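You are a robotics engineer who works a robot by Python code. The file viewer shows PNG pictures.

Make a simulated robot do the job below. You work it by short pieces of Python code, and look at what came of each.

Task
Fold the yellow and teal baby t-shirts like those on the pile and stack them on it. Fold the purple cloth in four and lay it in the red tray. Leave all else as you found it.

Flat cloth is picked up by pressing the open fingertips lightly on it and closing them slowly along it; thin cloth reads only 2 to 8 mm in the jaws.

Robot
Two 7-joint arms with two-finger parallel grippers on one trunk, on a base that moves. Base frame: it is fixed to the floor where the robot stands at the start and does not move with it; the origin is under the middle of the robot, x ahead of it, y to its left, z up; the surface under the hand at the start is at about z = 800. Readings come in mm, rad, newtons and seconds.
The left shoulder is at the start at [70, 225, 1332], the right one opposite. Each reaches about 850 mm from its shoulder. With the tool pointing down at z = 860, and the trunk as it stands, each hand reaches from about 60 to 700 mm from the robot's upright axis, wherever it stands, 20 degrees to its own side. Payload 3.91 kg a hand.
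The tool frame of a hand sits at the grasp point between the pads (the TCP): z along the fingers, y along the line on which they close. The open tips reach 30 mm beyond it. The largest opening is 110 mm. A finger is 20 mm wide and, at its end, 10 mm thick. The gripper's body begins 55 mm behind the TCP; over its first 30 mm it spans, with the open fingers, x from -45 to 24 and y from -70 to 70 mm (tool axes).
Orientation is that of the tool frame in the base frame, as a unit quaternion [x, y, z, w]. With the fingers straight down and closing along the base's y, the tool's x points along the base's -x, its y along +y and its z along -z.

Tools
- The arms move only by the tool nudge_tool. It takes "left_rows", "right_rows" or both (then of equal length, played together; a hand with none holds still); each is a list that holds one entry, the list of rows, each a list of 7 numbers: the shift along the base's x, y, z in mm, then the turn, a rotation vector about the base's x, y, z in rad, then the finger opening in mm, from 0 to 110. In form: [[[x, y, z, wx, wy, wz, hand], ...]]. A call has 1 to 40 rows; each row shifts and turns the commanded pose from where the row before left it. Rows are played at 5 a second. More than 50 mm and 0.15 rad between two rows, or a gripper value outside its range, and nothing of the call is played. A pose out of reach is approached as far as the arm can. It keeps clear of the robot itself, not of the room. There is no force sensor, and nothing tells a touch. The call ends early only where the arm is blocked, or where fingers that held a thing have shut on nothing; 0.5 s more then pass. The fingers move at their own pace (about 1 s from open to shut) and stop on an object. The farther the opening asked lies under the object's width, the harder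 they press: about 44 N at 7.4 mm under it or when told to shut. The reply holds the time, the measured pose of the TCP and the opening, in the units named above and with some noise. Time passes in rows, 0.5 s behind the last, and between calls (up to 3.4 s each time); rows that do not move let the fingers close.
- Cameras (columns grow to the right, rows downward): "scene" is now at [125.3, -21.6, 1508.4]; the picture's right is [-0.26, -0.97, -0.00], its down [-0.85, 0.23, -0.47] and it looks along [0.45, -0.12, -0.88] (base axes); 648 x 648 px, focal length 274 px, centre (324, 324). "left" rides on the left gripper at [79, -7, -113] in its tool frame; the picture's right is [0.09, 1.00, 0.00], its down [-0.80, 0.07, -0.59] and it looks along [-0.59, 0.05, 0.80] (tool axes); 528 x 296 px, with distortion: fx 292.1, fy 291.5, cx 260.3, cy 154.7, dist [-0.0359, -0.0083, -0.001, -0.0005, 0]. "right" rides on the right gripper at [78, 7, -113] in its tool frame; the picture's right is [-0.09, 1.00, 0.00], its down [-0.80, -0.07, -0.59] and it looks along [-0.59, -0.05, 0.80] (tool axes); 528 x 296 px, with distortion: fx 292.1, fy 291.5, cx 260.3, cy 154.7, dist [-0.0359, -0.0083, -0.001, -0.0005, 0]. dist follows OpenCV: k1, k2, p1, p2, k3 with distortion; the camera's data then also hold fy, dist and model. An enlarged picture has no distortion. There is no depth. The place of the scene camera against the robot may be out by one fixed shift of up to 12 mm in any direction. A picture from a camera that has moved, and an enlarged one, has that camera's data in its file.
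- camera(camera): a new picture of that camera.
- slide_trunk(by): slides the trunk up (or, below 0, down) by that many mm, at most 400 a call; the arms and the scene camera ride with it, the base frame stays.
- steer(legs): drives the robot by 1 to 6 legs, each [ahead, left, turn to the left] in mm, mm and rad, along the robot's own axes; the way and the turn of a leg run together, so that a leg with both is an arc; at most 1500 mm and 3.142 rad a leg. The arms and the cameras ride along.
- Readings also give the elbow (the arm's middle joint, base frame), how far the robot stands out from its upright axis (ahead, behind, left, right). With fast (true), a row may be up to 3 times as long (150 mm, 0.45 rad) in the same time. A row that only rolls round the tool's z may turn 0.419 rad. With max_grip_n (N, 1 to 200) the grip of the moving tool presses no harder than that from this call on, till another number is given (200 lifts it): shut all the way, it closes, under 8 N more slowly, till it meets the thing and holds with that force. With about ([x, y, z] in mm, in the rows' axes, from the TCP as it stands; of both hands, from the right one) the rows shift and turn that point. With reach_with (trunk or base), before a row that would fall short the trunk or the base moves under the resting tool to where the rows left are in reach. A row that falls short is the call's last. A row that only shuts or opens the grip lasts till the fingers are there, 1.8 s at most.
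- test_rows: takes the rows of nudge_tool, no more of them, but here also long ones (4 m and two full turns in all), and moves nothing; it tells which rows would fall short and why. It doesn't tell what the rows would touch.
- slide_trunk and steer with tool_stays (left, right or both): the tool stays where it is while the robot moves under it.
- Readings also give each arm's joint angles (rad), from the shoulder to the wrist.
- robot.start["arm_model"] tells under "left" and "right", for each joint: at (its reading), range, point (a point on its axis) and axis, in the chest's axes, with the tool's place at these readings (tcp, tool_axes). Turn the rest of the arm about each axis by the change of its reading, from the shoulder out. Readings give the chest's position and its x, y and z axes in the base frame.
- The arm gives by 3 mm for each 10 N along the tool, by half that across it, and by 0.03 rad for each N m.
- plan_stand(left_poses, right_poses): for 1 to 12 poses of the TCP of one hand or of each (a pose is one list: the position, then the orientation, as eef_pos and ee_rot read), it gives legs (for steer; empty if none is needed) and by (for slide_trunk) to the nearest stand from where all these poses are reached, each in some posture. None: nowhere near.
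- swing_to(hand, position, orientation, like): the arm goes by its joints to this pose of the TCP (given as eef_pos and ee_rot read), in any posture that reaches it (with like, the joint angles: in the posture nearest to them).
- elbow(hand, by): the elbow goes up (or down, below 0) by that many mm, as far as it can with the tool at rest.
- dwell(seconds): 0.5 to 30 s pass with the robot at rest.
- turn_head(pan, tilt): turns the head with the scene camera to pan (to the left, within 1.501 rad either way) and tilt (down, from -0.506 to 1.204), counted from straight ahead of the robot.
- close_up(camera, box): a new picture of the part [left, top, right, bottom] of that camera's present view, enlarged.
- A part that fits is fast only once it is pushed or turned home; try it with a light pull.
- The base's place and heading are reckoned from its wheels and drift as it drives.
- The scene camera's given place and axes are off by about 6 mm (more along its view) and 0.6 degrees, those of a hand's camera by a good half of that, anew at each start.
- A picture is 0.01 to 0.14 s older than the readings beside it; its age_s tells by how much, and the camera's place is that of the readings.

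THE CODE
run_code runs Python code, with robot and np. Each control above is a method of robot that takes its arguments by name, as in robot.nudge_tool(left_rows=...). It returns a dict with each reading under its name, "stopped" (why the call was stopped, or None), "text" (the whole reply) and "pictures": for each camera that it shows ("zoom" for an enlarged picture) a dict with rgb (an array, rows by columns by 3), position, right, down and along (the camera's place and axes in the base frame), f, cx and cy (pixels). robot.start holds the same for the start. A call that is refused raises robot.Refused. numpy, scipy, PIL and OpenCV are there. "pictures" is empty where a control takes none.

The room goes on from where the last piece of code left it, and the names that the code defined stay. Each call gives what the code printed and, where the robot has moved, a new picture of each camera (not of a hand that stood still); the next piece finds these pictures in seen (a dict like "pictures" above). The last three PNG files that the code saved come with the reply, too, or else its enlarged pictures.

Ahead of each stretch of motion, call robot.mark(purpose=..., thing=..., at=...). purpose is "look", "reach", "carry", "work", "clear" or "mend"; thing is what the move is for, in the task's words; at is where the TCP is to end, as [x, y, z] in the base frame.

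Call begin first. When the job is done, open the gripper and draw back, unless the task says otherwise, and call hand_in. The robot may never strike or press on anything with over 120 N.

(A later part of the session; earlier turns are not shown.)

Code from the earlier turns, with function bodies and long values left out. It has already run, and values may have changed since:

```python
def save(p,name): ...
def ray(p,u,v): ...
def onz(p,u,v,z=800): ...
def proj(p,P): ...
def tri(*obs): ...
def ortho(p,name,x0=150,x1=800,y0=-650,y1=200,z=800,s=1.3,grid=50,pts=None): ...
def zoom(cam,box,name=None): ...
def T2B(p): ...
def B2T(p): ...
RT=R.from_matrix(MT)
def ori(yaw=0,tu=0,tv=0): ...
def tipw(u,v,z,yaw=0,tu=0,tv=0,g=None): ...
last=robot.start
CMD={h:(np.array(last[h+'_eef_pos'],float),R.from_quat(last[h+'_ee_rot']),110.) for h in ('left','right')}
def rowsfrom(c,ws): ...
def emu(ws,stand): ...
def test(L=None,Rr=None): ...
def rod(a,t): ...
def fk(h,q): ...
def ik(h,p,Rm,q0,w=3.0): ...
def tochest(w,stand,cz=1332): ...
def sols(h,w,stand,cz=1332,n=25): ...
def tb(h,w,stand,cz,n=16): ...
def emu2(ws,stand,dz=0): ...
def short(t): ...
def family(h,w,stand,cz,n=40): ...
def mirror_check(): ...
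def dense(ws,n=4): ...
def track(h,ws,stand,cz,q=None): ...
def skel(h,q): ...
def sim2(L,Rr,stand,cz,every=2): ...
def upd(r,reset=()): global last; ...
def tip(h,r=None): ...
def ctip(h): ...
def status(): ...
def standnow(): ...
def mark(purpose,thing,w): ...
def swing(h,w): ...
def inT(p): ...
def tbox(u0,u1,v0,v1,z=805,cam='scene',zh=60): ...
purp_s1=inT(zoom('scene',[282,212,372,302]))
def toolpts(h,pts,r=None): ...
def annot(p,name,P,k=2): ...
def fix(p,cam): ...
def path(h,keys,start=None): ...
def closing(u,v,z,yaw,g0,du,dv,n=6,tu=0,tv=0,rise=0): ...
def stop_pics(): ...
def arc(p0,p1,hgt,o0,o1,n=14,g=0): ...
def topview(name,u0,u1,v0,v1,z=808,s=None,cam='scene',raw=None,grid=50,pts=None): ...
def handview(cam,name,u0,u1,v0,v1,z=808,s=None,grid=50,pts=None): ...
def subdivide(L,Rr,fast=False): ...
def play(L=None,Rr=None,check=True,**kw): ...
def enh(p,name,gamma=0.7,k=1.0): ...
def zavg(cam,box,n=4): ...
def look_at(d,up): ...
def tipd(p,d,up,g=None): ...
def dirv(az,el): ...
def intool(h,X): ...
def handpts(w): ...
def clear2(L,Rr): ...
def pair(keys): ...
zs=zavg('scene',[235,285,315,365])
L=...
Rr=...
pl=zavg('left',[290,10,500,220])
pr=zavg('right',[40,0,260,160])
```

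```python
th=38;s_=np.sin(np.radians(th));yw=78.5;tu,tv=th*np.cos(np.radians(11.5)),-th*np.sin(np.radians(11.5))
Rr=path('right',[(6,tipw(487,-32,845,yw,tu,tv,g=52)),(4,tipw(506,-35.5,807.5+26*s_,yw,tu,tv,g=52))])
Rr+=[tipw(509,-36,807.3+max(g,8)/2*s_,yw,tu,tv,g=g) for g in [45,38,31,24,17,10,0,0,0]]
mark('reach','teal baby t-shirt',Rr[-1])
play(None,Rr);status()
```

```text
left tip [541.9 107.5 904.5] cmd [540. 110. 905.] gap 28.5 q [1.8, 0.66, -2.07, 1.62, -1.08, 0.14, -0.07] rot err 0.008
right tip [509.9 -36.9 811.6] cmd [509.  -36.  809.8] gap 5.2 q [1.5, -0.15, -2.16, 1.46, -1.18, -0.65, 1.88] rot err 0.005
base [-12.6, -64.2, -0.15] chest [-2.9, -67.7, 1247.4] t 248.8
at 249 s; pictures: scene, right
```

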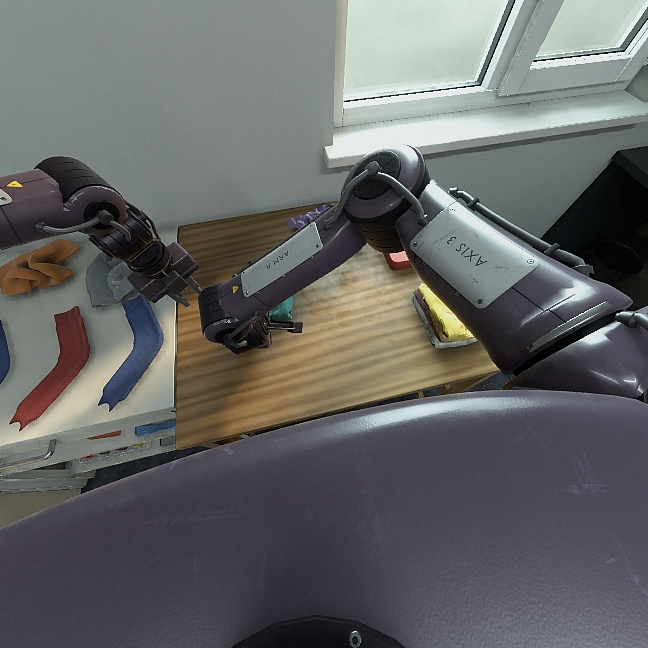

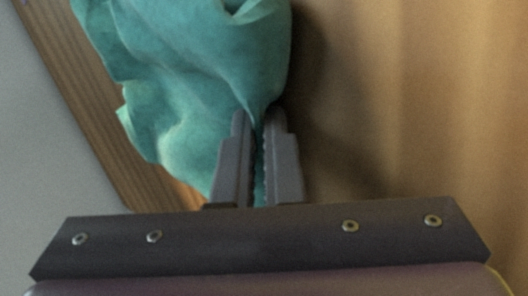

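```python
def carry_path(dv=0,du=0,dz=0):
    f=lambda u,v,z,*a,**k: tipw(u-du,v-dv,z-dz,*a,**k)
    keys=[(3,tipw(530,-40,880,yw,32,-6,g=0)),(4,tipw(560,-55,990,yw,12,0,g=0)),(2,tipw(545,-90,1050-dz,100,8,0,g=0)),(10,f(490,-491,1060,271,8,0,g=0)),(2,f(478,-491,1025,271,10,0,g=0)),(3,f(405,-491,958,271,24,0,g=0)),(4,f(316,-491,882,271,46,0,g=0)),(2,f(282,-490,895,268,42,0,g=36)),(2,f(278,-490,925,262,33,0,g=40))]
    return path('right',keys)
for du,dv,dz in [(0,0,0),(0,0,60),(0,0,110),(-80,-110,0),(-60,0,0),(-100,-110,60)]:
    P=carry_path(dv,du,dz)
    print(du,dv,dz,short(test(None,P)),np.round(track('right',P,standnow(),1247,last['right_joint angles'])[-5][0],2))
```

```text
0 0 0 right hand would fall short: row 28, 29, 30 (row 28: joint 7 at its end (1 is at the shoulder); short by 6.0 mm and 0.017 rad [-1.1  2.4 -0.9  2.2  1.3 -0.5 -3. ]
0 0 60 right hand would fall short: row 28, 29, 30 (row 28: joint 1, 7 at its end (1 is at the shoulder); short by 12.0 mm and 0.052 rad [-1.1  2.2 -0.7  2.1  1.1 -0.5 -3. ]
0 0 110 right hand would fall short: row 28, 29, 30 (row 28: joint 1, 7 at its end (1 is at the shoulder); short by 25.0 mm and 0.105 rad [-1.1  2.  -0.5  2.   0.8 -0.4 -3. ]
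-80 -110 0 right hand would fall short: row 27, 31, 32 (row 27: joint 7 at its end (1 is at the shoulder); short by 4.0 mm and 0.017 rad; the last pose is in reach with the trunk moved by 50.0 mm [-0.8  2.2 -0.4  2.4  0.6 -0.7 -3. ]
-60 0 0 every row is in reach [-0.6  2.2 -0.8  2.2  0.8 -0.4 -3. ]
-100 -110 60 right hand would fall short: row 27, 28, 29, 30, 31 (row 27: joint 7 at its end (1 is at the shoulder); short by 8.0 mm and 0.017 rad [ 1.6  1.4 -2.5  2.2  0.  -0.8 -3. ]
at 249 s; pictures: scene
```

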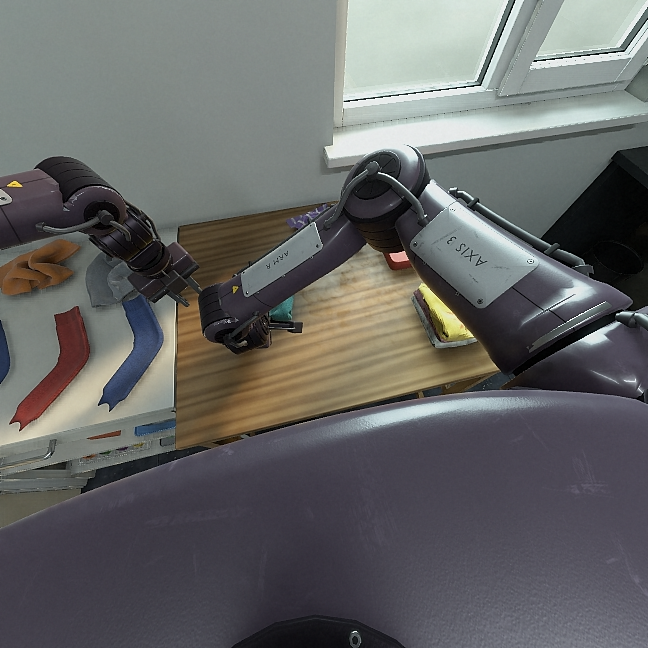

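```python
for tu_,tv_,yy in [(40,0,270),(42,6,270),(44,8,268),(36,0,270)]:
    keys=[(3,tipw(530,-40,880,yw,32,-6,g=0)),(4,tipw(560,-55,990,yw,12,0,g=0)),(2,tipw(545,-90,1050,100,8,0,g=0)),(10,tipw(490,-491,1060,271,8,0,g=0)),(2,tipw(478,-491,1025,271,10,0,g=0)),(3,tipw(405,-491,958,271,24,0,g=0)),(4,tipw(316,-491,882,yy,tu_,tv_,g=0)),(2,tipw(284,-490,895,yy-2,tu_-4,tv_,g=36)),(2,tipw(280,-490,915,262,30,0,g=40))]
    print(tu_,tv_,yy,short(test(None,path('right',keys))))
```

```text
40 0 270 every row is in reach
42 6 270 every row is in reach
44 8 268 every row is in reach
36 0 270 every row is in reach
at 249 s; pictures: scene
```

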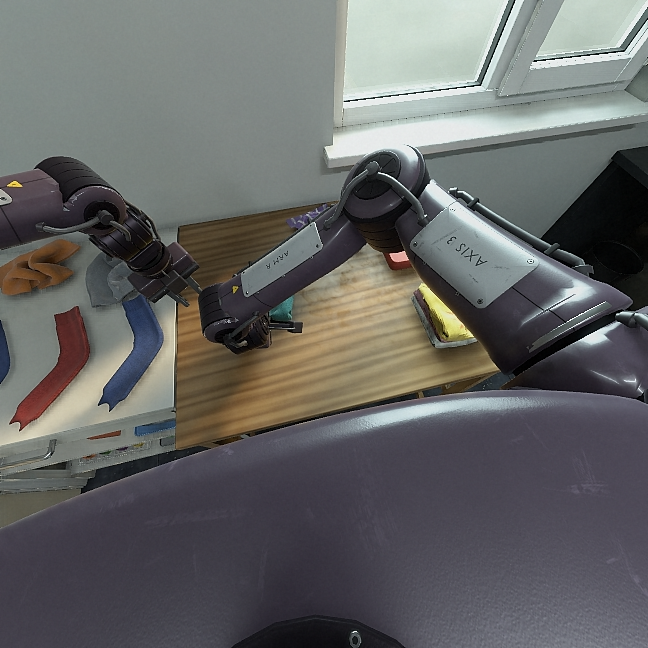

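```python
Rr=path('right',[(5,tipw(530,-40,880,yw,32,-6,g=0)),(7,tipw(565,-55,990,yw,12,0,g=0)),(3,tipw(550,-90,1050,98,8,0,g=0)),(20,tipw(500,-440,1070,262,6,0,g=0))])
mark('carry','teal baby t-shirt',tipw(316,-491,882,270,40,0))
play(None,Rr);status()
zs=zavg('scene',[380,170,540,370]);enh(zs,'a.png',0.8,1.3)
pr=zavg('right',[80,0,440,202]);enh(pr,'b.png',0.8,1.5)
```

```text
left tip [542.  106.1 904.8] cmd [540. 110. 905.] gap 28.5 q [1.8, 0.66, -2.07, 1.62, -1.08, 0.14, -0.07] rot err 0.006
right tip [ 500.9 -440.8 1071.3] cmd [ 500. -440. 1070.] gap 4.4 q [2.52, 0.95, -2.49, 1.72, -1.33, 0.42, -2.4] rot err 0.003
base [-12.6, -64.2, -0.15] chest [-3.3, -70.0, 1246.5] t 256.8
at 258 s; pictures: scene, right, a.png, b.png
```

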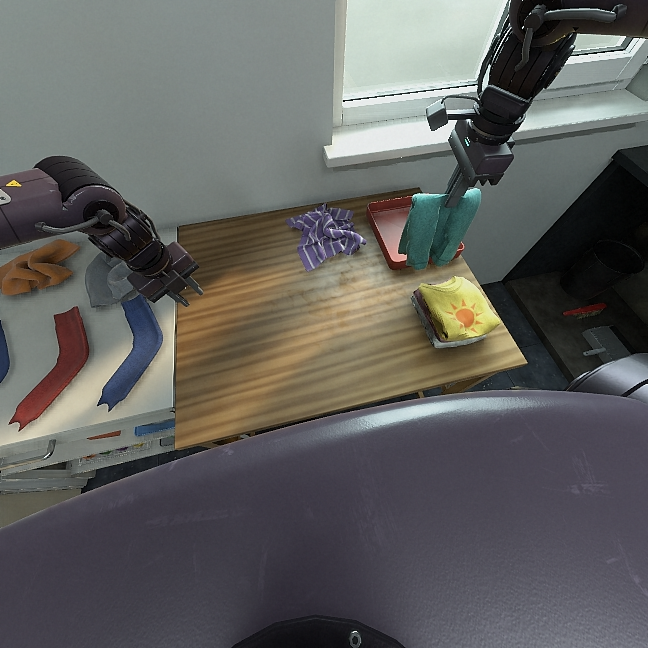

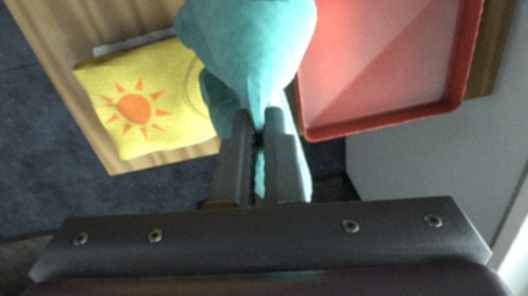

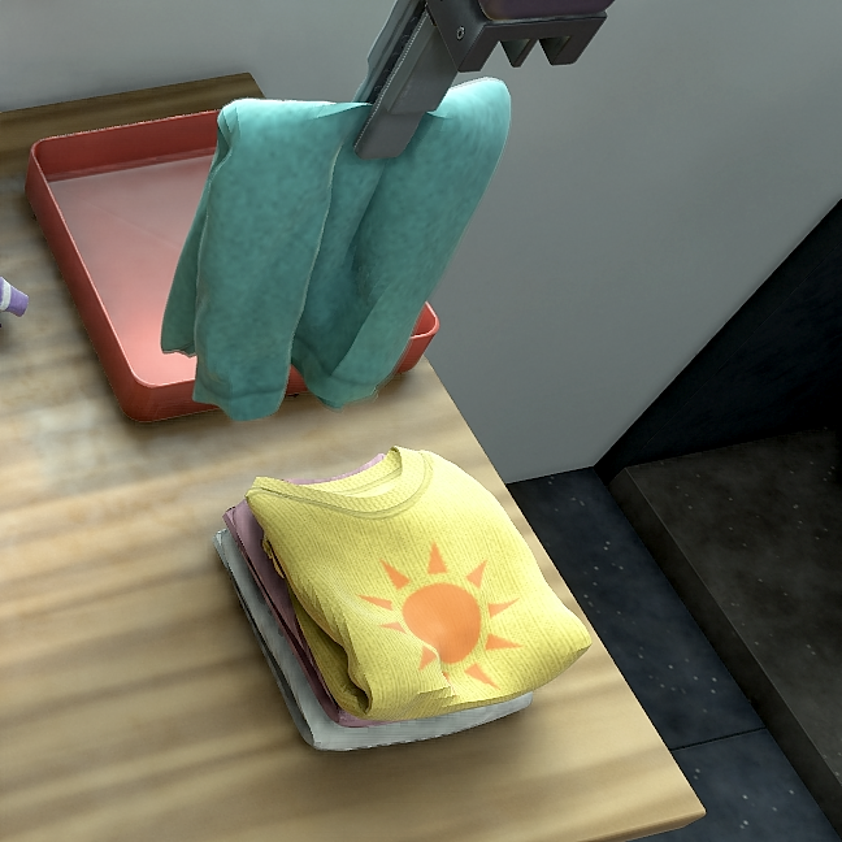

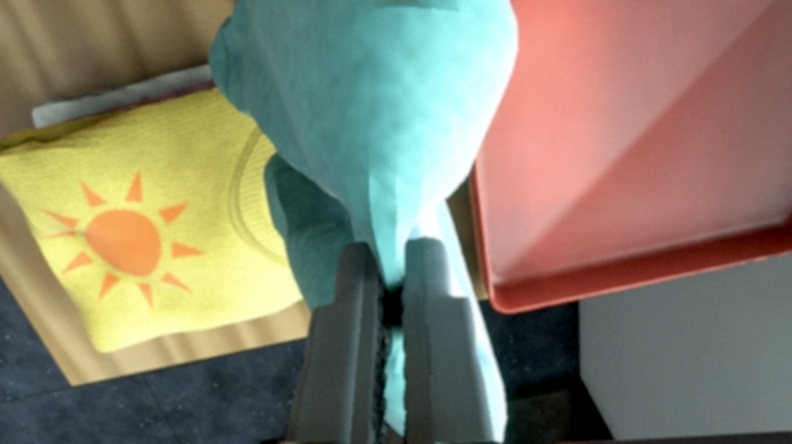

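```python
a,b=1.3,1.5
for n,s,r_ in [('ray top',(435,543),(205,252)),('ray left',(358,596),(139,172)),('ray right',(517,600),(152,307)),('NR corner',(590,645),(103,350)),('ray near',(497,690),(62,272)),('tray NR rim',(438,318),(497,305))]:
    print(n,tri((zs,s[0]/a,s[1]/a),(pr,r_[0]/b,r_[1]/b)))
prf=fix(robot.camera(camera='right')['pictures']['right'],'right')
ortho(prf,'a.png',260,900,-660,-350,865,1.4)
tray_r=prf
o=CMD['right'];c=tip('right');n=(RT.inv()*o[1]).apply([0,1,0]);n[2]=0;n/=np.linalg.norm(n)
for u,v in [(235,420),(335,408),(165,350),(225,105),(505,85)]:
    a_,d=ray(zs,u/1.3,v/1.3);X=a_+d*((c-a_)@n)/(d@n);print(X)
```

```text
ray top (array([ 389.8, -505.1,  872.6]), [2.1, 2.1])
ray left (array([ 372.8, -452.5,  864.7]), [2.8, 2.8])
ray right (array([ 344.3, -531. ,  872.2]), [2.4, 2.4])
NR corner (array([ 306.1, -547.2,  880.4]), [2.3, 2.3])
ray near (array([ 300.6, -498.2,  862.8]), [2.3, 2.3])
tray NR rim (array([ 555.7, -605.9,  855.1]), [0.9, 0.9])
[ 502.3 -431.   871.4]
[ 493.6 -492.3  872.8]
[ 510.8 -371.1  940.5]
[ 512.4 -359.6 1093.3]
[ 494.6 -485.4 1091. ]
at 258 s; pictures: a.png
```

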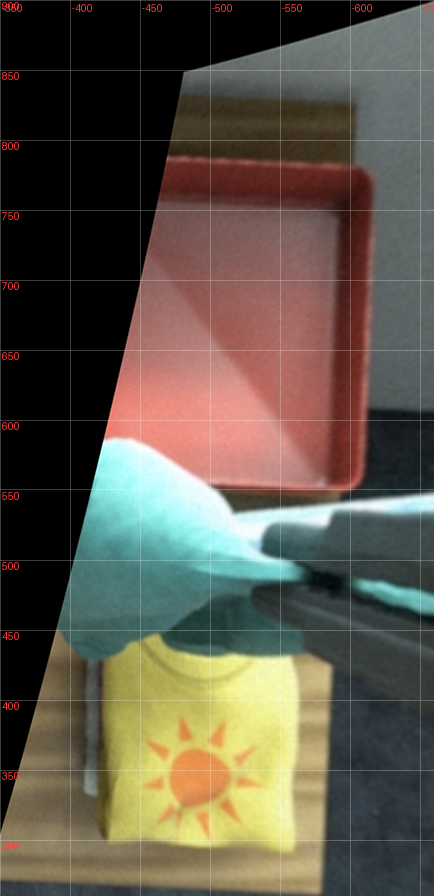

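```python
for n,s,r_ in [('hem L',(196,400),(225,22)),('hem L2',(235,420),(212,70)),('hem R',(335,408),(268,165))]:
    X,e=tri((zs,s[0]/a,s[1]/a),(pr,r_[0]/b,r_[1]/b));print(n,X,e,X-c)
```

```text
hem L [ 464.7 -378.9  948.1] [10.5, 10.5] [ -36.2   61.9 -123.1]
hem L2 [ 451.5 -395.3  942.9] [9.1, 9.1] [ -49.4   45.5 -128.3]
hem R [ 453.5 -447.9  933.7] [0.5, 0.5] [ -47.4   -7.1 -137.6]
at 258 s; pictures: none, as the robot has not moved
```

```python
Rr=path('right',[(6,tipw(535,-491,1022,270,28,0,g=0)),(4,tipw(485,-491,997,270,30,0,g=0)),(6,tipw(405,-491,952,270,34,0,g=0))])
play(None,Rr);status()
zs=zavg('scene',[390,220,530,360]);enh(zs,'a.png',0.8,1.3)
```

```text
left tip [542.1 105.9 904.5] cmd [540. 110. 905.] gap 28.5 q [1.8, 0.65, -2.07, 1.61, -1.08, 0.14, -0.08] rot err 0.006
right tip [ 404.9 -492.1  953.2] cmd [ 405. -491.  952.] gap 4.4 q [1.8, 2.01, -1.92, 2.28, -0.92, -0.29, -3.01] rot err 0.002
base [-12.6, -64.2, -0.15] chest [-4.7, -70.2, 1246.9] t 261.4
at 262 s; pictures: scene, right, a.png
```

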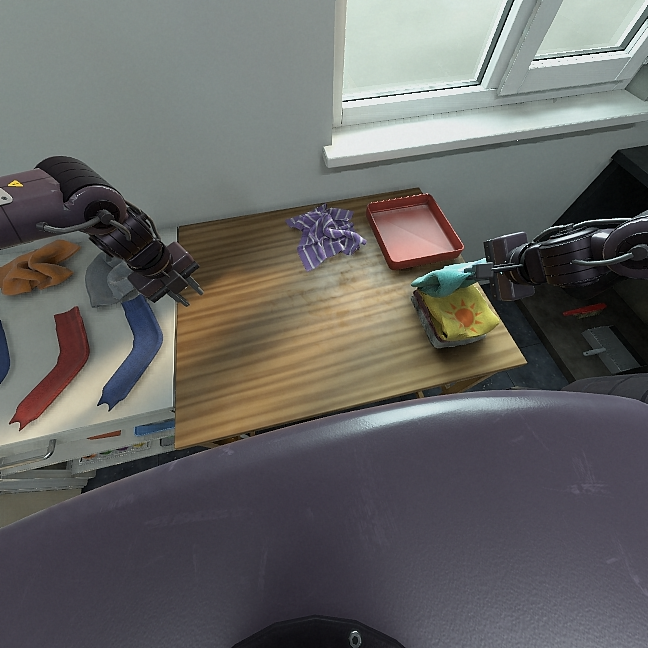

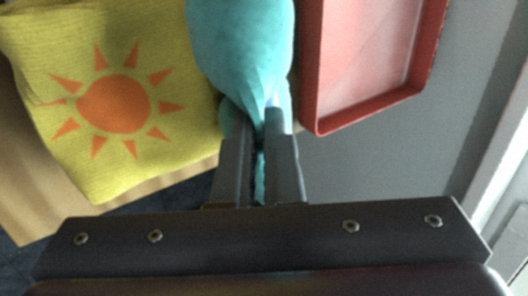

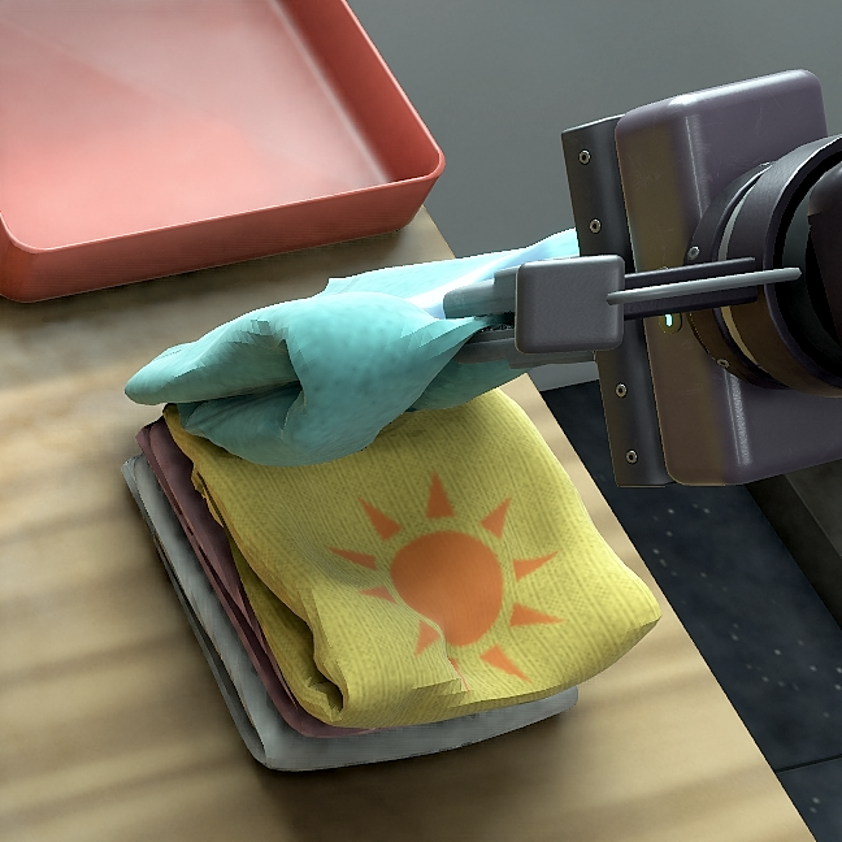

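```python
for tu_,tv_,yy in [(42,0,270),(40,4,269),(36,0,270),(36,6,267),(30,0,268)]:
    Rr=path('right',[(5,tipw(345,-491,898,yy,(34+tu_)/2,tv_/2,g=0)),(4,tipw(316,-491,884,yy,tu_,tv_,g=0))])
    t=short(test(None,Rr));print(tu_,tv_,yy,t)
    if 'every' in t: break
play(None,Rr);status()
zs=zavg('scene',[395,250,525,380]);enh(zs,'a.png',0.8,1.3)
```

```text
42 0 270 every row is in reach
left tip [542.1 105.9 904.7] cmd [540. 110. 905.] gap 28.5 q [1.8, 0.66, -2.07, 1.62, -1.08, 0.14, -0.08] rot err 0.006
right tip [ 316.9 -491.9  885.3] cmd [ 316. -491.  884.] gap 4.4 q [-0.84, 2.34, -0.95, 2.31, 1.09, -0.4, -3.02] rot err 0.003
base [-12.6, -64.2, -0.15] chest [-3.9, -70.2, 1248.1] t 264.0
at 264 s; pictures: scene, right, a.png
```

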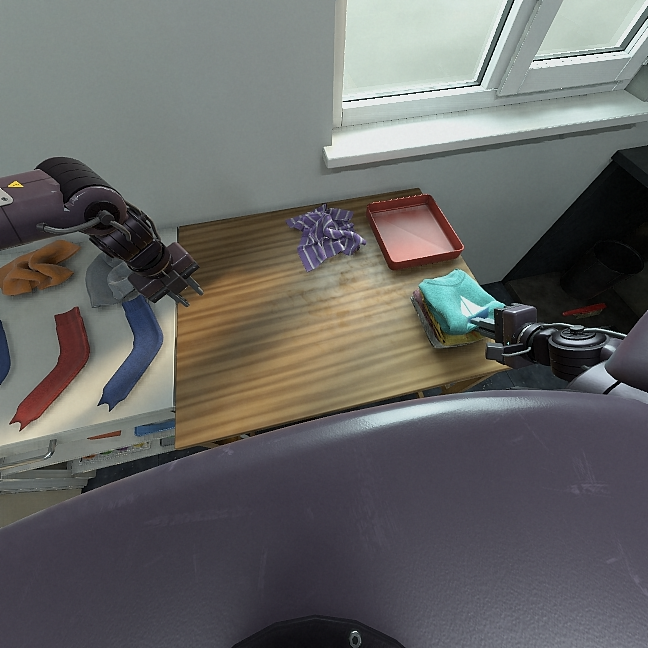

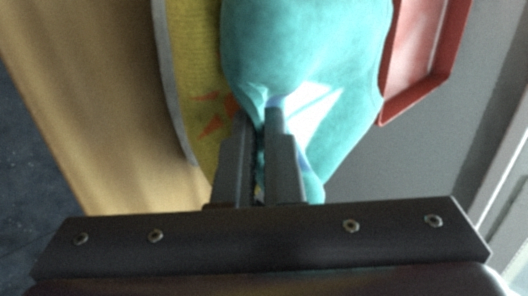

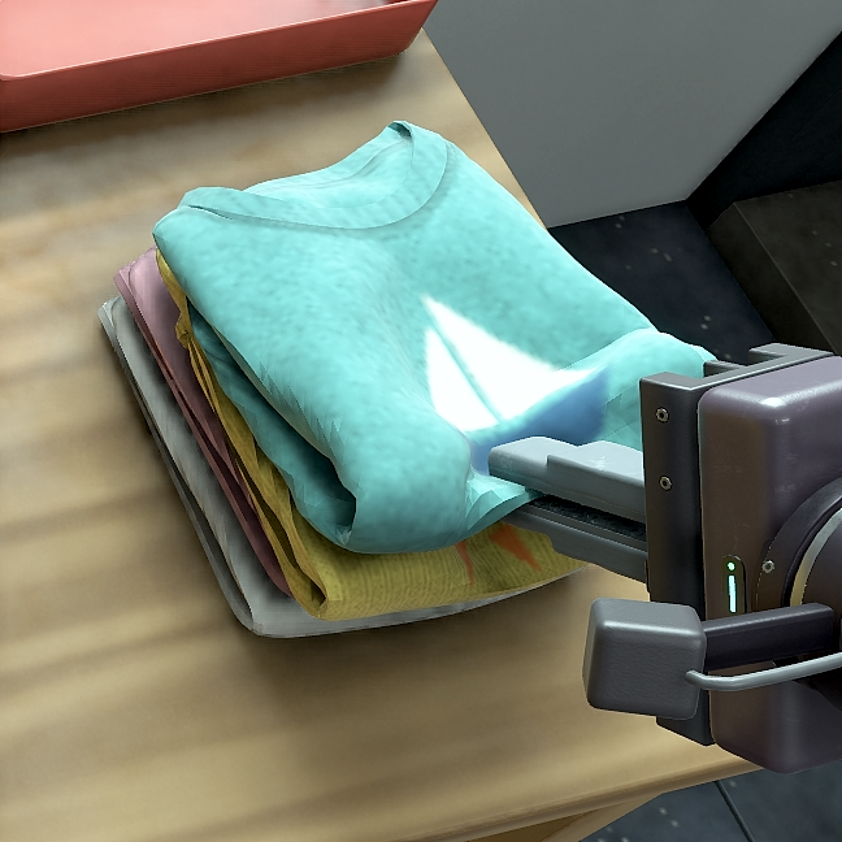

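```python
Rr=path('right',[(1,tipw(316,-491,881,270,42,0,g=0)),(4,tipw(322,-491,890,270,42,0,g=32)),(5,tipw(282,-491,895,268,38,0,g=36)),(2,tipw(278,-490,918,262,30,0,g=40))])
mark('clear','teal baby t-shirt',Rr[-1])
play(None,Rr);status()
zs=zavg('scene',[395,250,525,380]);enh(zs,'a.png',0.9,1.3)
zp1=zavg('scene',[282,196,372,276]);enh(zp1,'b.png',0.8,1.5)
save(purp_s1,'c.png')
```

```text
left tip [542.3 105.7 904.9] cmd [540. 110. 905.] gap 28.5 q [1.8, 0.66, -2.07, 1.61, -1.08, 0.14, -0.08] rot err 0.006
right tip [ 278.2 -490.9  919.6] cmd [ 278. -490.  918.] gap 39.6 q [-0.49, 2.56, -1.15, 2.47, 0.74, -0.2, -2.72] rot err 0.005
base [-12.7, -64.2, -0.15] chest [-4.5, -70.4, 1246.2] t 267.3
at 267 s; pictures: scene, right, a.png, b.png, c.png
```

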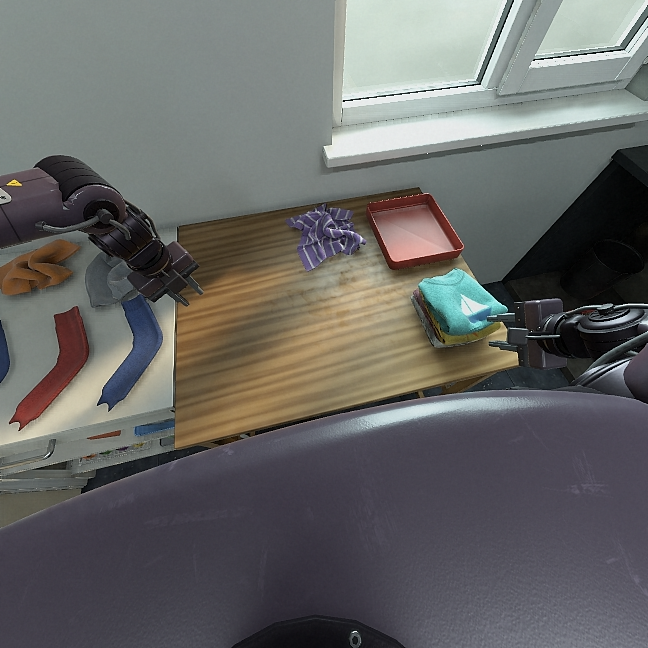

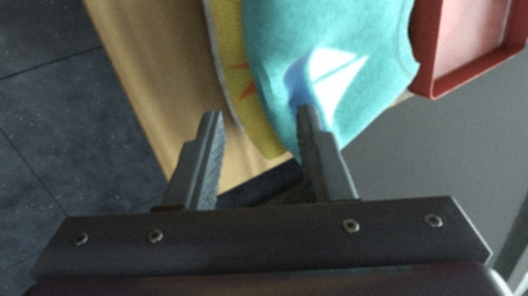

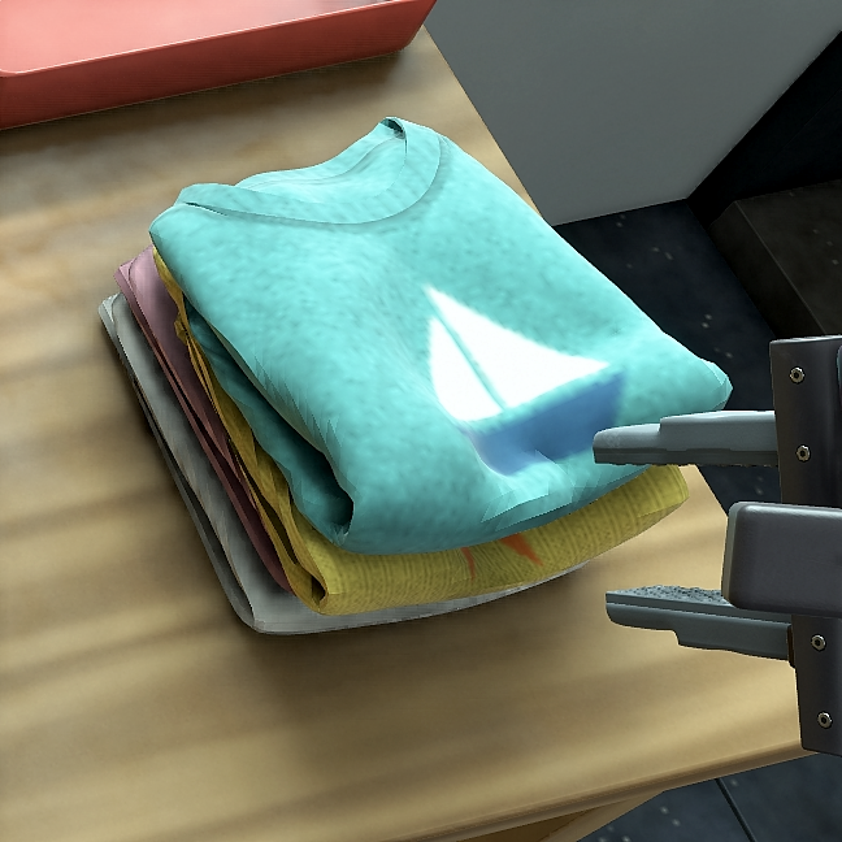

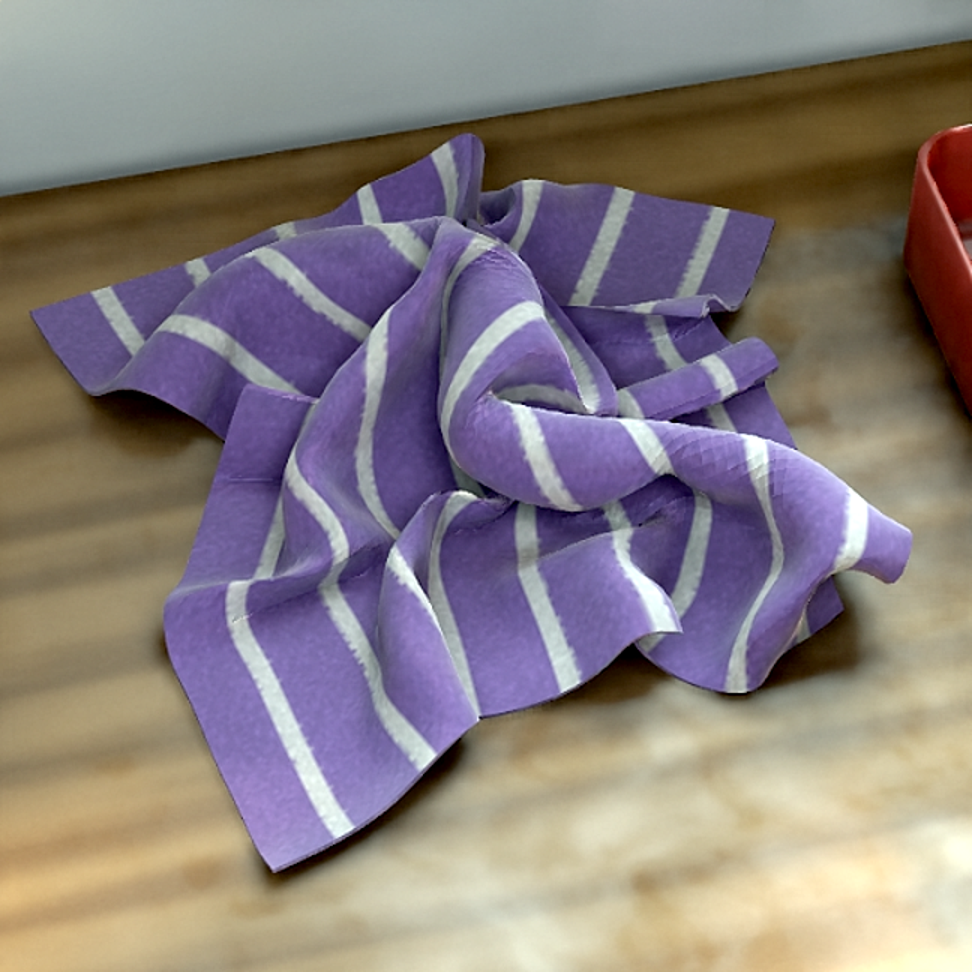

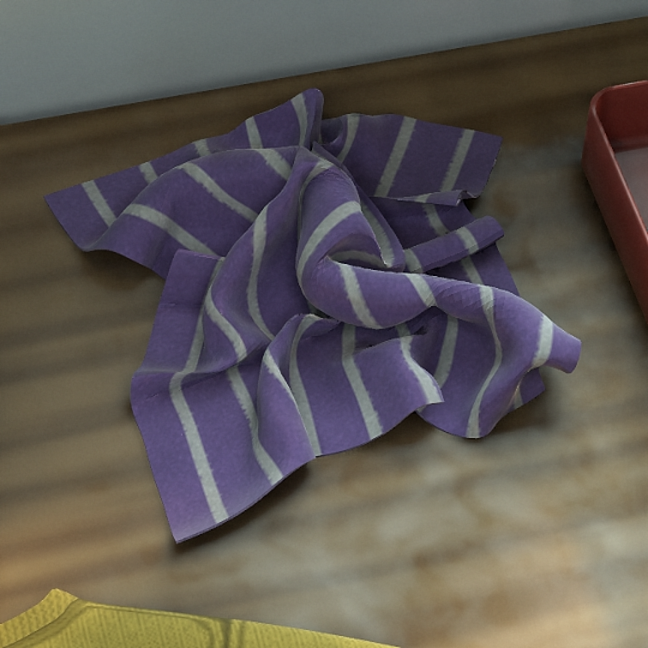

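```python
for n,p in [('NL',(272,872)),('NL side',(165,620)),('NL edge',(435,757)),('FL',(30,313)),('FR',(775,220)),('NR',(843,610)),('NR edge',(800,645)),('NR side',(765,385))]:
    print(n,onz(zp1,p[0]/1.5,p[1]/1.5,804))
wl=tipw(600,-160,855,276,25,-14,g=30);wr=tipw(615,-355,900,92,28,5,g=30)
L=path('left',[(12,wl)])
Rr=path('right',[(4,tipw(300,-470,975,245,18,0,g=36)),(8,tipw(420,-370,1010,200,15,0,g=30))])
print(clear2(L,Rr),short(test(L,Rr)))
```

```text
NL [ 622.2 -173.3  804. ]
NL side [ 715.5 -165.8  804. ]
NL edge [ 648.3 -224.9  804. ]
FL [ 843.7 -154.2  804. ]
FR [ 822.7 -379.2  804. ]
NR [ 668.8 -347.9  804. ]
NR edge [ 659.8 -332.3  804. ]
NR side [ 757.3 -354.4  804. ]
[589, 574, 552, 528, 493, 452, 409, 368, 333, 300, 272, 259] every row is in reach
at 267 s; pictures: scene
```

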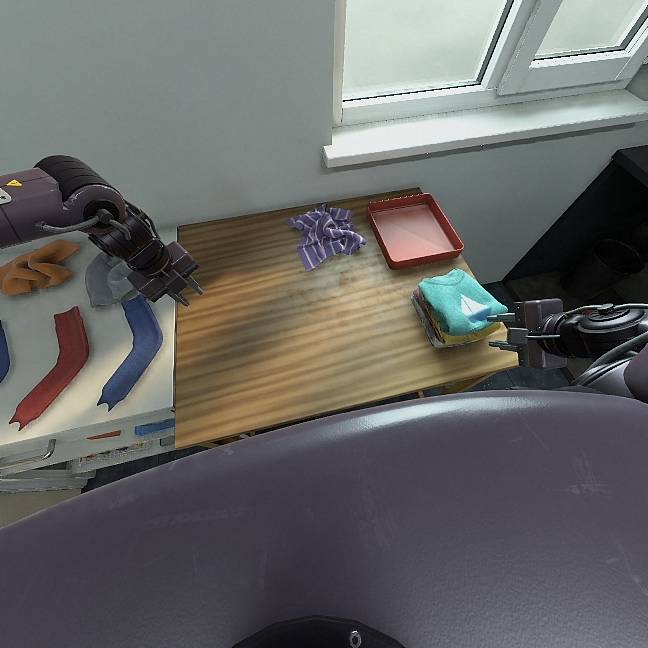

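```python
mark('reach','purple cloth',wr)
play(None,Rr)
swing('right',tipw(540,-320,1005,100,22,5,g=30))
L=path('left',[(12,wl)]);Rr=path('right',[(8,wr)])
print(clear2(L,Rr+[Rr[-1]]*4))
play(L,Rr);status()
pl=zavg('left',[160,0,400,160]);enh(pl,'a.png',0.8,1.6)
pr=zavg('right',[120,0,360,160]);enh(pr,'b.png',0.8,1.6)
```

```text
[397, 392, 381, 367, 350, 327, 297, 268, 241, 219, 206, 201]
left tip [ 602.9 -163.7  854. ] cmd [ 600. -160.  855.] gap 28.5 q [1.41, 0.1, -1.78, 1.22, -0.87, -0.36, 1.15] rot err 0.003
right tip [ 614.7 -354.4  900. ] cmd [ 615. -355.  900.] gap 30.7 q [1.6, 1.0, -1.89, 1.64, -0.82, -0.22, 0.54] rot err 0.005
base [-12.6, -64.2, -0.15] chest [-2.9, -71.3, 1247.1] t 281.3
at 281 s; pictures: scene, right, left, a.png, b.png
```

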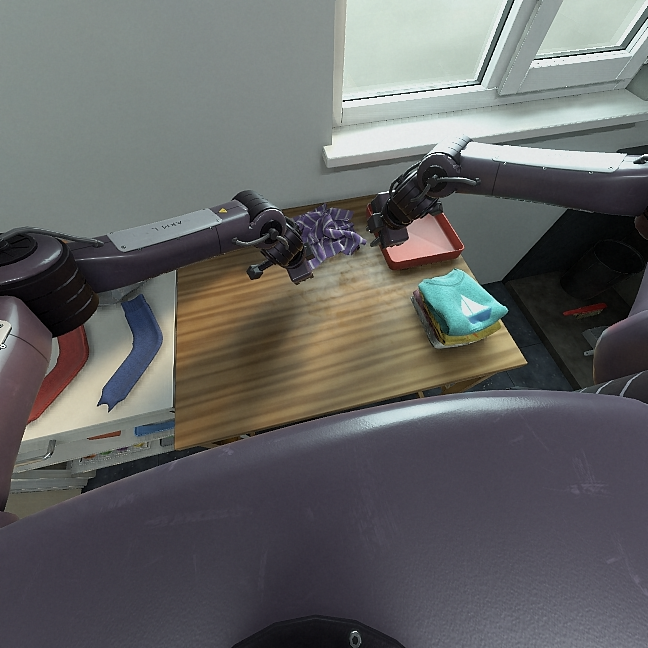

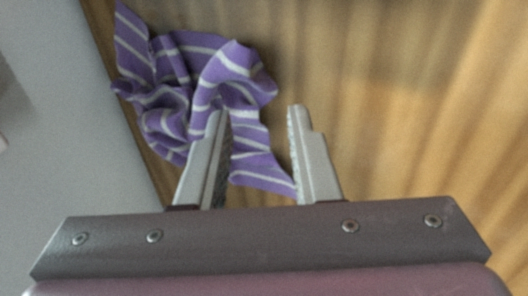

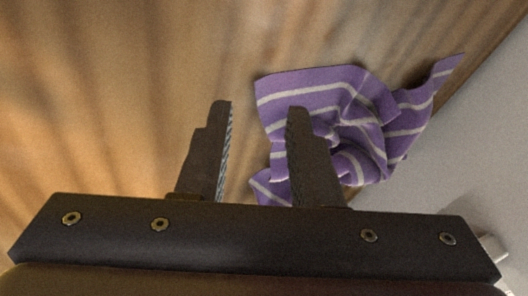

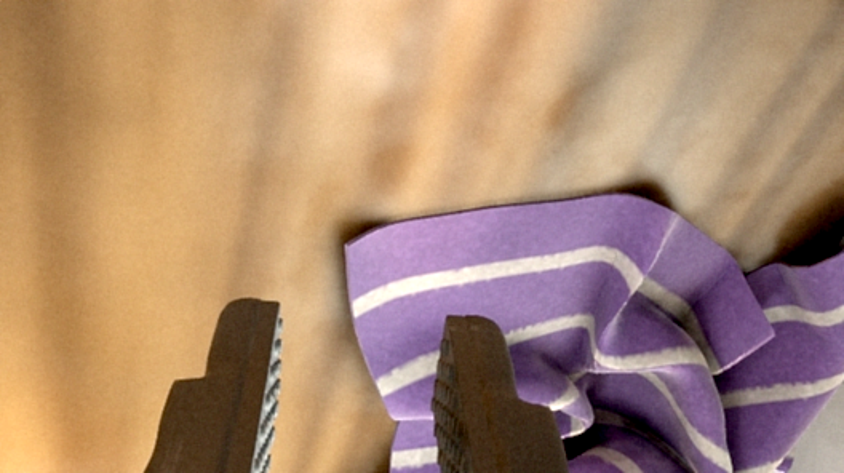

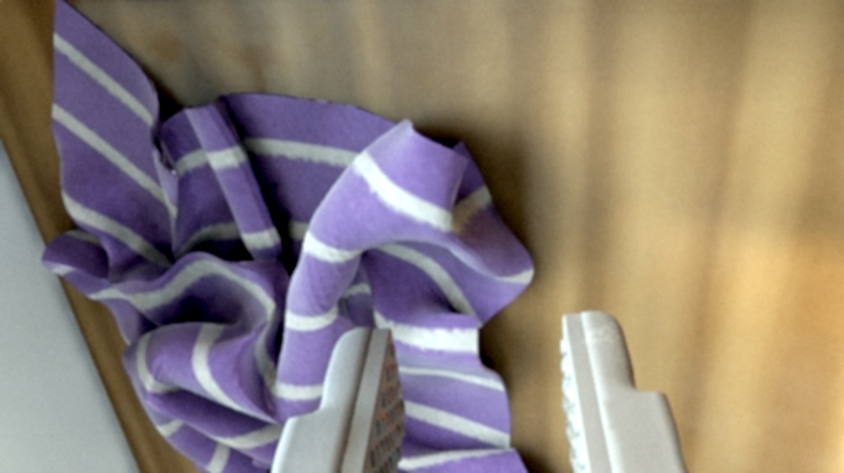

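```python
print('NL',tri((zp1,272/1.5,872/1.5),(pl,345/1.6,245/1.6)),onz(pl,345/1.6,245/1.6,804))
print('stripe1 end',tri((zp1,345/1.5,833/1.5),(pl,353/1.6,310/1.6)))
print('NR',tri((zp1,843/1.5,610/1.5),(pr,462/1.6,143/1.6)),onz(pr,462/1.6,143/1.6,803))
print('pleat tip',tri((zp1,911/1.5,532/1.5),(pr,408/1.6,122/1.6)))
print('edge lobe',tri((zp1,737/1.5,692/1.5),(pr,533/1.6,275/1.6)))
```

```text
NL (array([ 618.6, -172.8,  809.5]), [0.7, 0.7]) [ 622.6 -177.7  804. ]
stripe1 end (array([ 626.4, -194.4,  808.9]), [0.6, 0.6])
NR (array([ 676. , -350.6,  797.5]), [1.2, 1.2]) [ 674.  -352.5  803. ]
pleat tip (array([ 675.3, -366.5,  824.4]), [1.9, 1.9])
edge lobe (array([ 653.1, -311.8,  799.7]), [0.9, 0.9])
at 281 s; pictures: none, as the robot has not moved
```

```python
def lean(a_side,a_fwd,az):
    """lean by a_fwd along azimuth az and by a_side to the right of it -> (tu,tv)"""
    c,s=np.cos(np.radians(az)),np.sin(np.radians(az));return a_fwd*c+a_side*s,a_fwd*s-a_side*c
for side,fwd in [(15,10),(20,12),(25,10),(25,15),(15,20),(10,25)]:
    tu,tv=lean(side,fwd,12)
    print(side,fwd,short(test(path('left',[(4,tipw(648,-186,806,282,tu,tv,g=20))]))))
for u,z,tu in [(750,960,28),(740,940,32),(610,825,35)]:
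    print('tray',u,z,short(test(None,[tipw(u,-510,z,90,tu,0,g=0)])))
```

```text
15 10 left hand would fall short: row 4 (row 4: the arm can't take that pose from this posture; short by 10.0 mm and 0.052 rad; the last pose is in reach with the trunk moved by -150.0 mm
20 12 every row is in reach
25 10 every row is in reach
25 15 every row is in reach
15 20 every row is in reach
10 25 every row is in reach
tray 750 960 every row is in reach
tray 740 940 every row is in reach
tray 610 825 every row is in reach
at 281 s; pictures: scene
```

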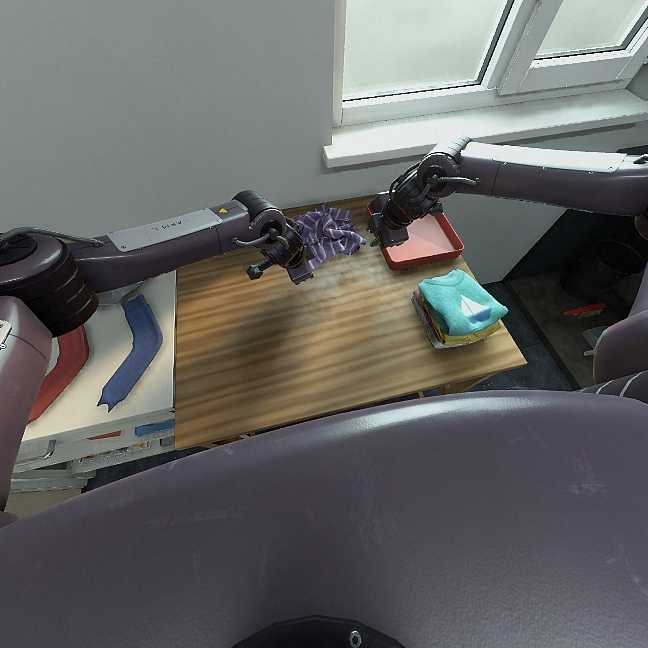

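```python
CMD['left']=(np.array(last['left_eef_pos'],float),CMD['left'][1],CMD['left'][2])
tu,tv=lean(20,12,12);s_=np.sin(np.radians(12))
L=path('left',[(4,tipw(630,-184,825,282,tu,tv,g=28)),(3,tipw(634.8,-184.4,804.3+14*s_,282,tu,tv,g=28))])
L+=[tipw(634.8+9*min(1,(i+1)/5),-184.4+2*min(1,(i+1)/5),804.3+max(g,2)/2*s_,282,tu,tv,g=g) for i,g in enumerate([23,18,13,7,0,0,0])]
mark('reach','purple cloth',L[-1])
play(L);status()
pl=zavg('left',[160,20,360,160]);enh(pl,'a.png',0.8,1.4)
```

```text
left tip [ 644.6 -184.1  807.2] cmd [ 643.8 -182.4  804.5] gap 1.9 q [1.3, -0.18, -1.76, 0.57, -0.86, -0.01, 0.98] rot err 0.007
right tip [ 614.5 -354.6  900. ] cmd [ 615. -355.  900.] gap 30.7 q [1.6, 1.0, -1.89, 1.64, -0.82, -0.22, 0.54] rot err 0.005
base [-12.6, -64.2, -0.15] chest [-3.7, -71.5, 1247.2] t 284.2
at 284 s; pictures: scene, left, a.png
```

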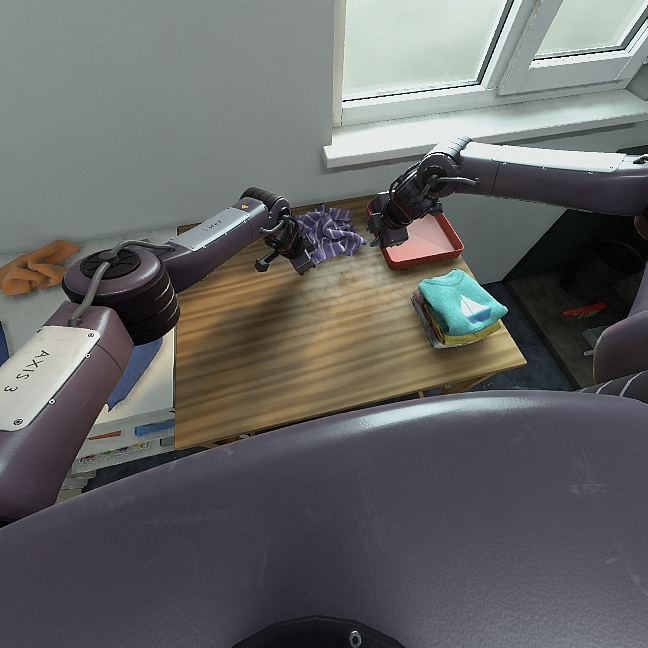

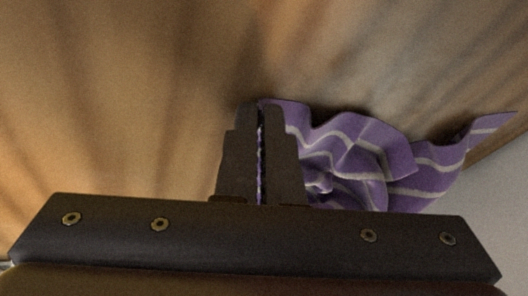

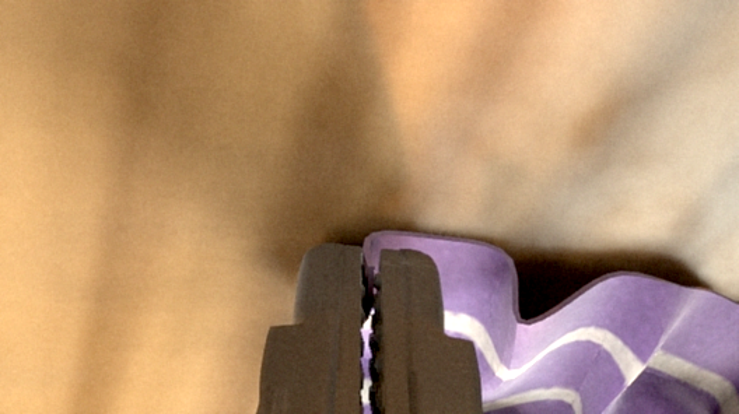

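```python
L=path('left',[(4,tipw(630,-160,850,280,16,-15,g=0)),(9,tipw(545,-25,880,272,18,-10,g=0))])
mark('work','purple cloth',L[-1])
play(L);status()
zs=zavg('scene',[240,190,390,320]);enh(zs,'a.png',0.8,1.5)
pr=zavg('right',[100,0,400,210]);enh(pr,'b.png',0.8,1.6)
```

```text
left tip [544.2 -24.4 880.2] cmd [545. -25. 880.] gap 1.9 q [1.48, 0.52, -1.74, 1.67, -1.06, -0.31, 1.13] rot err 0.004
right tip [ 614.4 -354.8  900.2] cmd [ 615. -355.  900.] gap 30.7 q [1.6, 1.0, -1.89, 1.64, -0.82, -0.22, 0.54] rot err 0.005
base [-12.6, -64.2, -0.15] chest [-3.0, -70.5, 1247.4] t 287.7
at 288 s; pictures: scene, left, a.png, b.png
```

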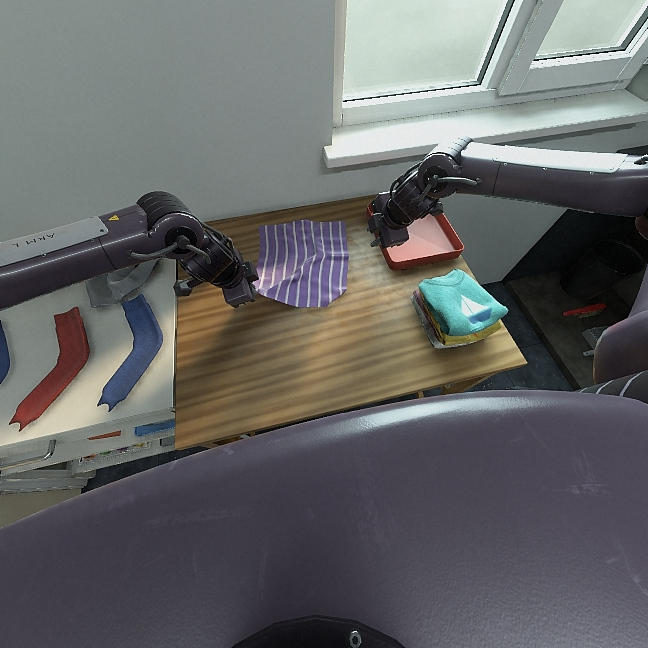

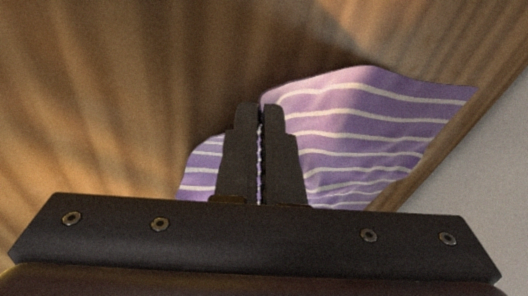

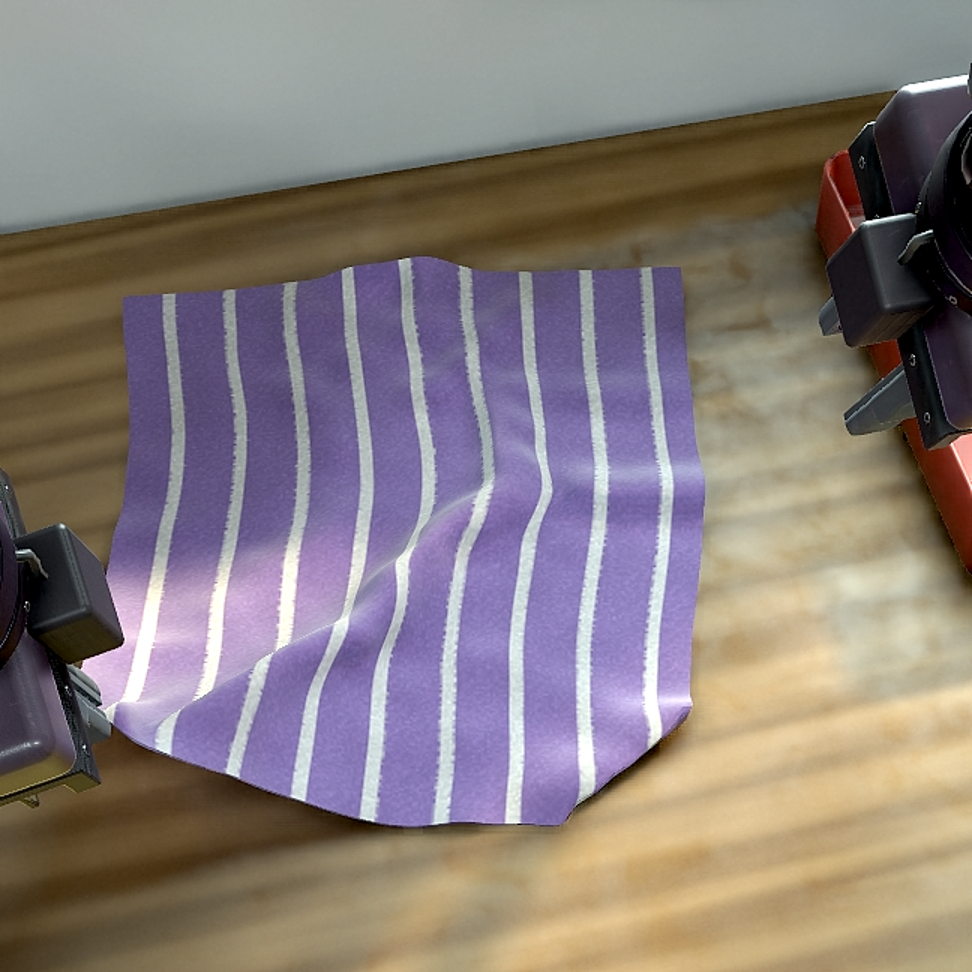

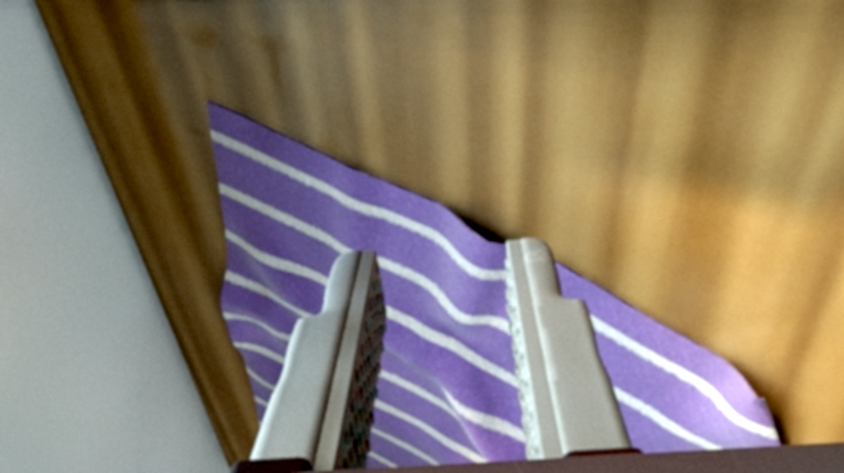

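```python
L=path('left',[(12,tipw(545,-95,1135,268,18,-18,g=0))])
Rr=path('right',[(12,tipw(520,-340,925,92,20,25,g=36))])
print(min(clear2(L,Rr)))
play(L,Rr);status()
zs=zavg('scene',[220,150,400,330]);enh(zs,'a.png',0.8,1.5)
pr=zavg('right',[60,0,460,225]);enh(pr,'b.png',0.8,1.6)
```

```text
302
left tip [ 544.5  -95.1 1135.6] cmd [ 545.  -95. 1135.] gap 1.9 q [2.06, 0.4, -1.69, 1.66, -1.21, 0.22, 1.34] rot err 0.009
right tip [ 520.2 -340.3  924.9] cmd [ 520. -340.  925.] gap 36.6 q [1.6, 1.31, -1.83, 1.86, -0.82, 0.13, 0.52] rot err 0.004
base [-12.6, -64.2, -0.15] chest [-3.7, -71.0, 1246.9] t 290.7
at 292 s; pictures: scene, right, left, a.png, b.png
```

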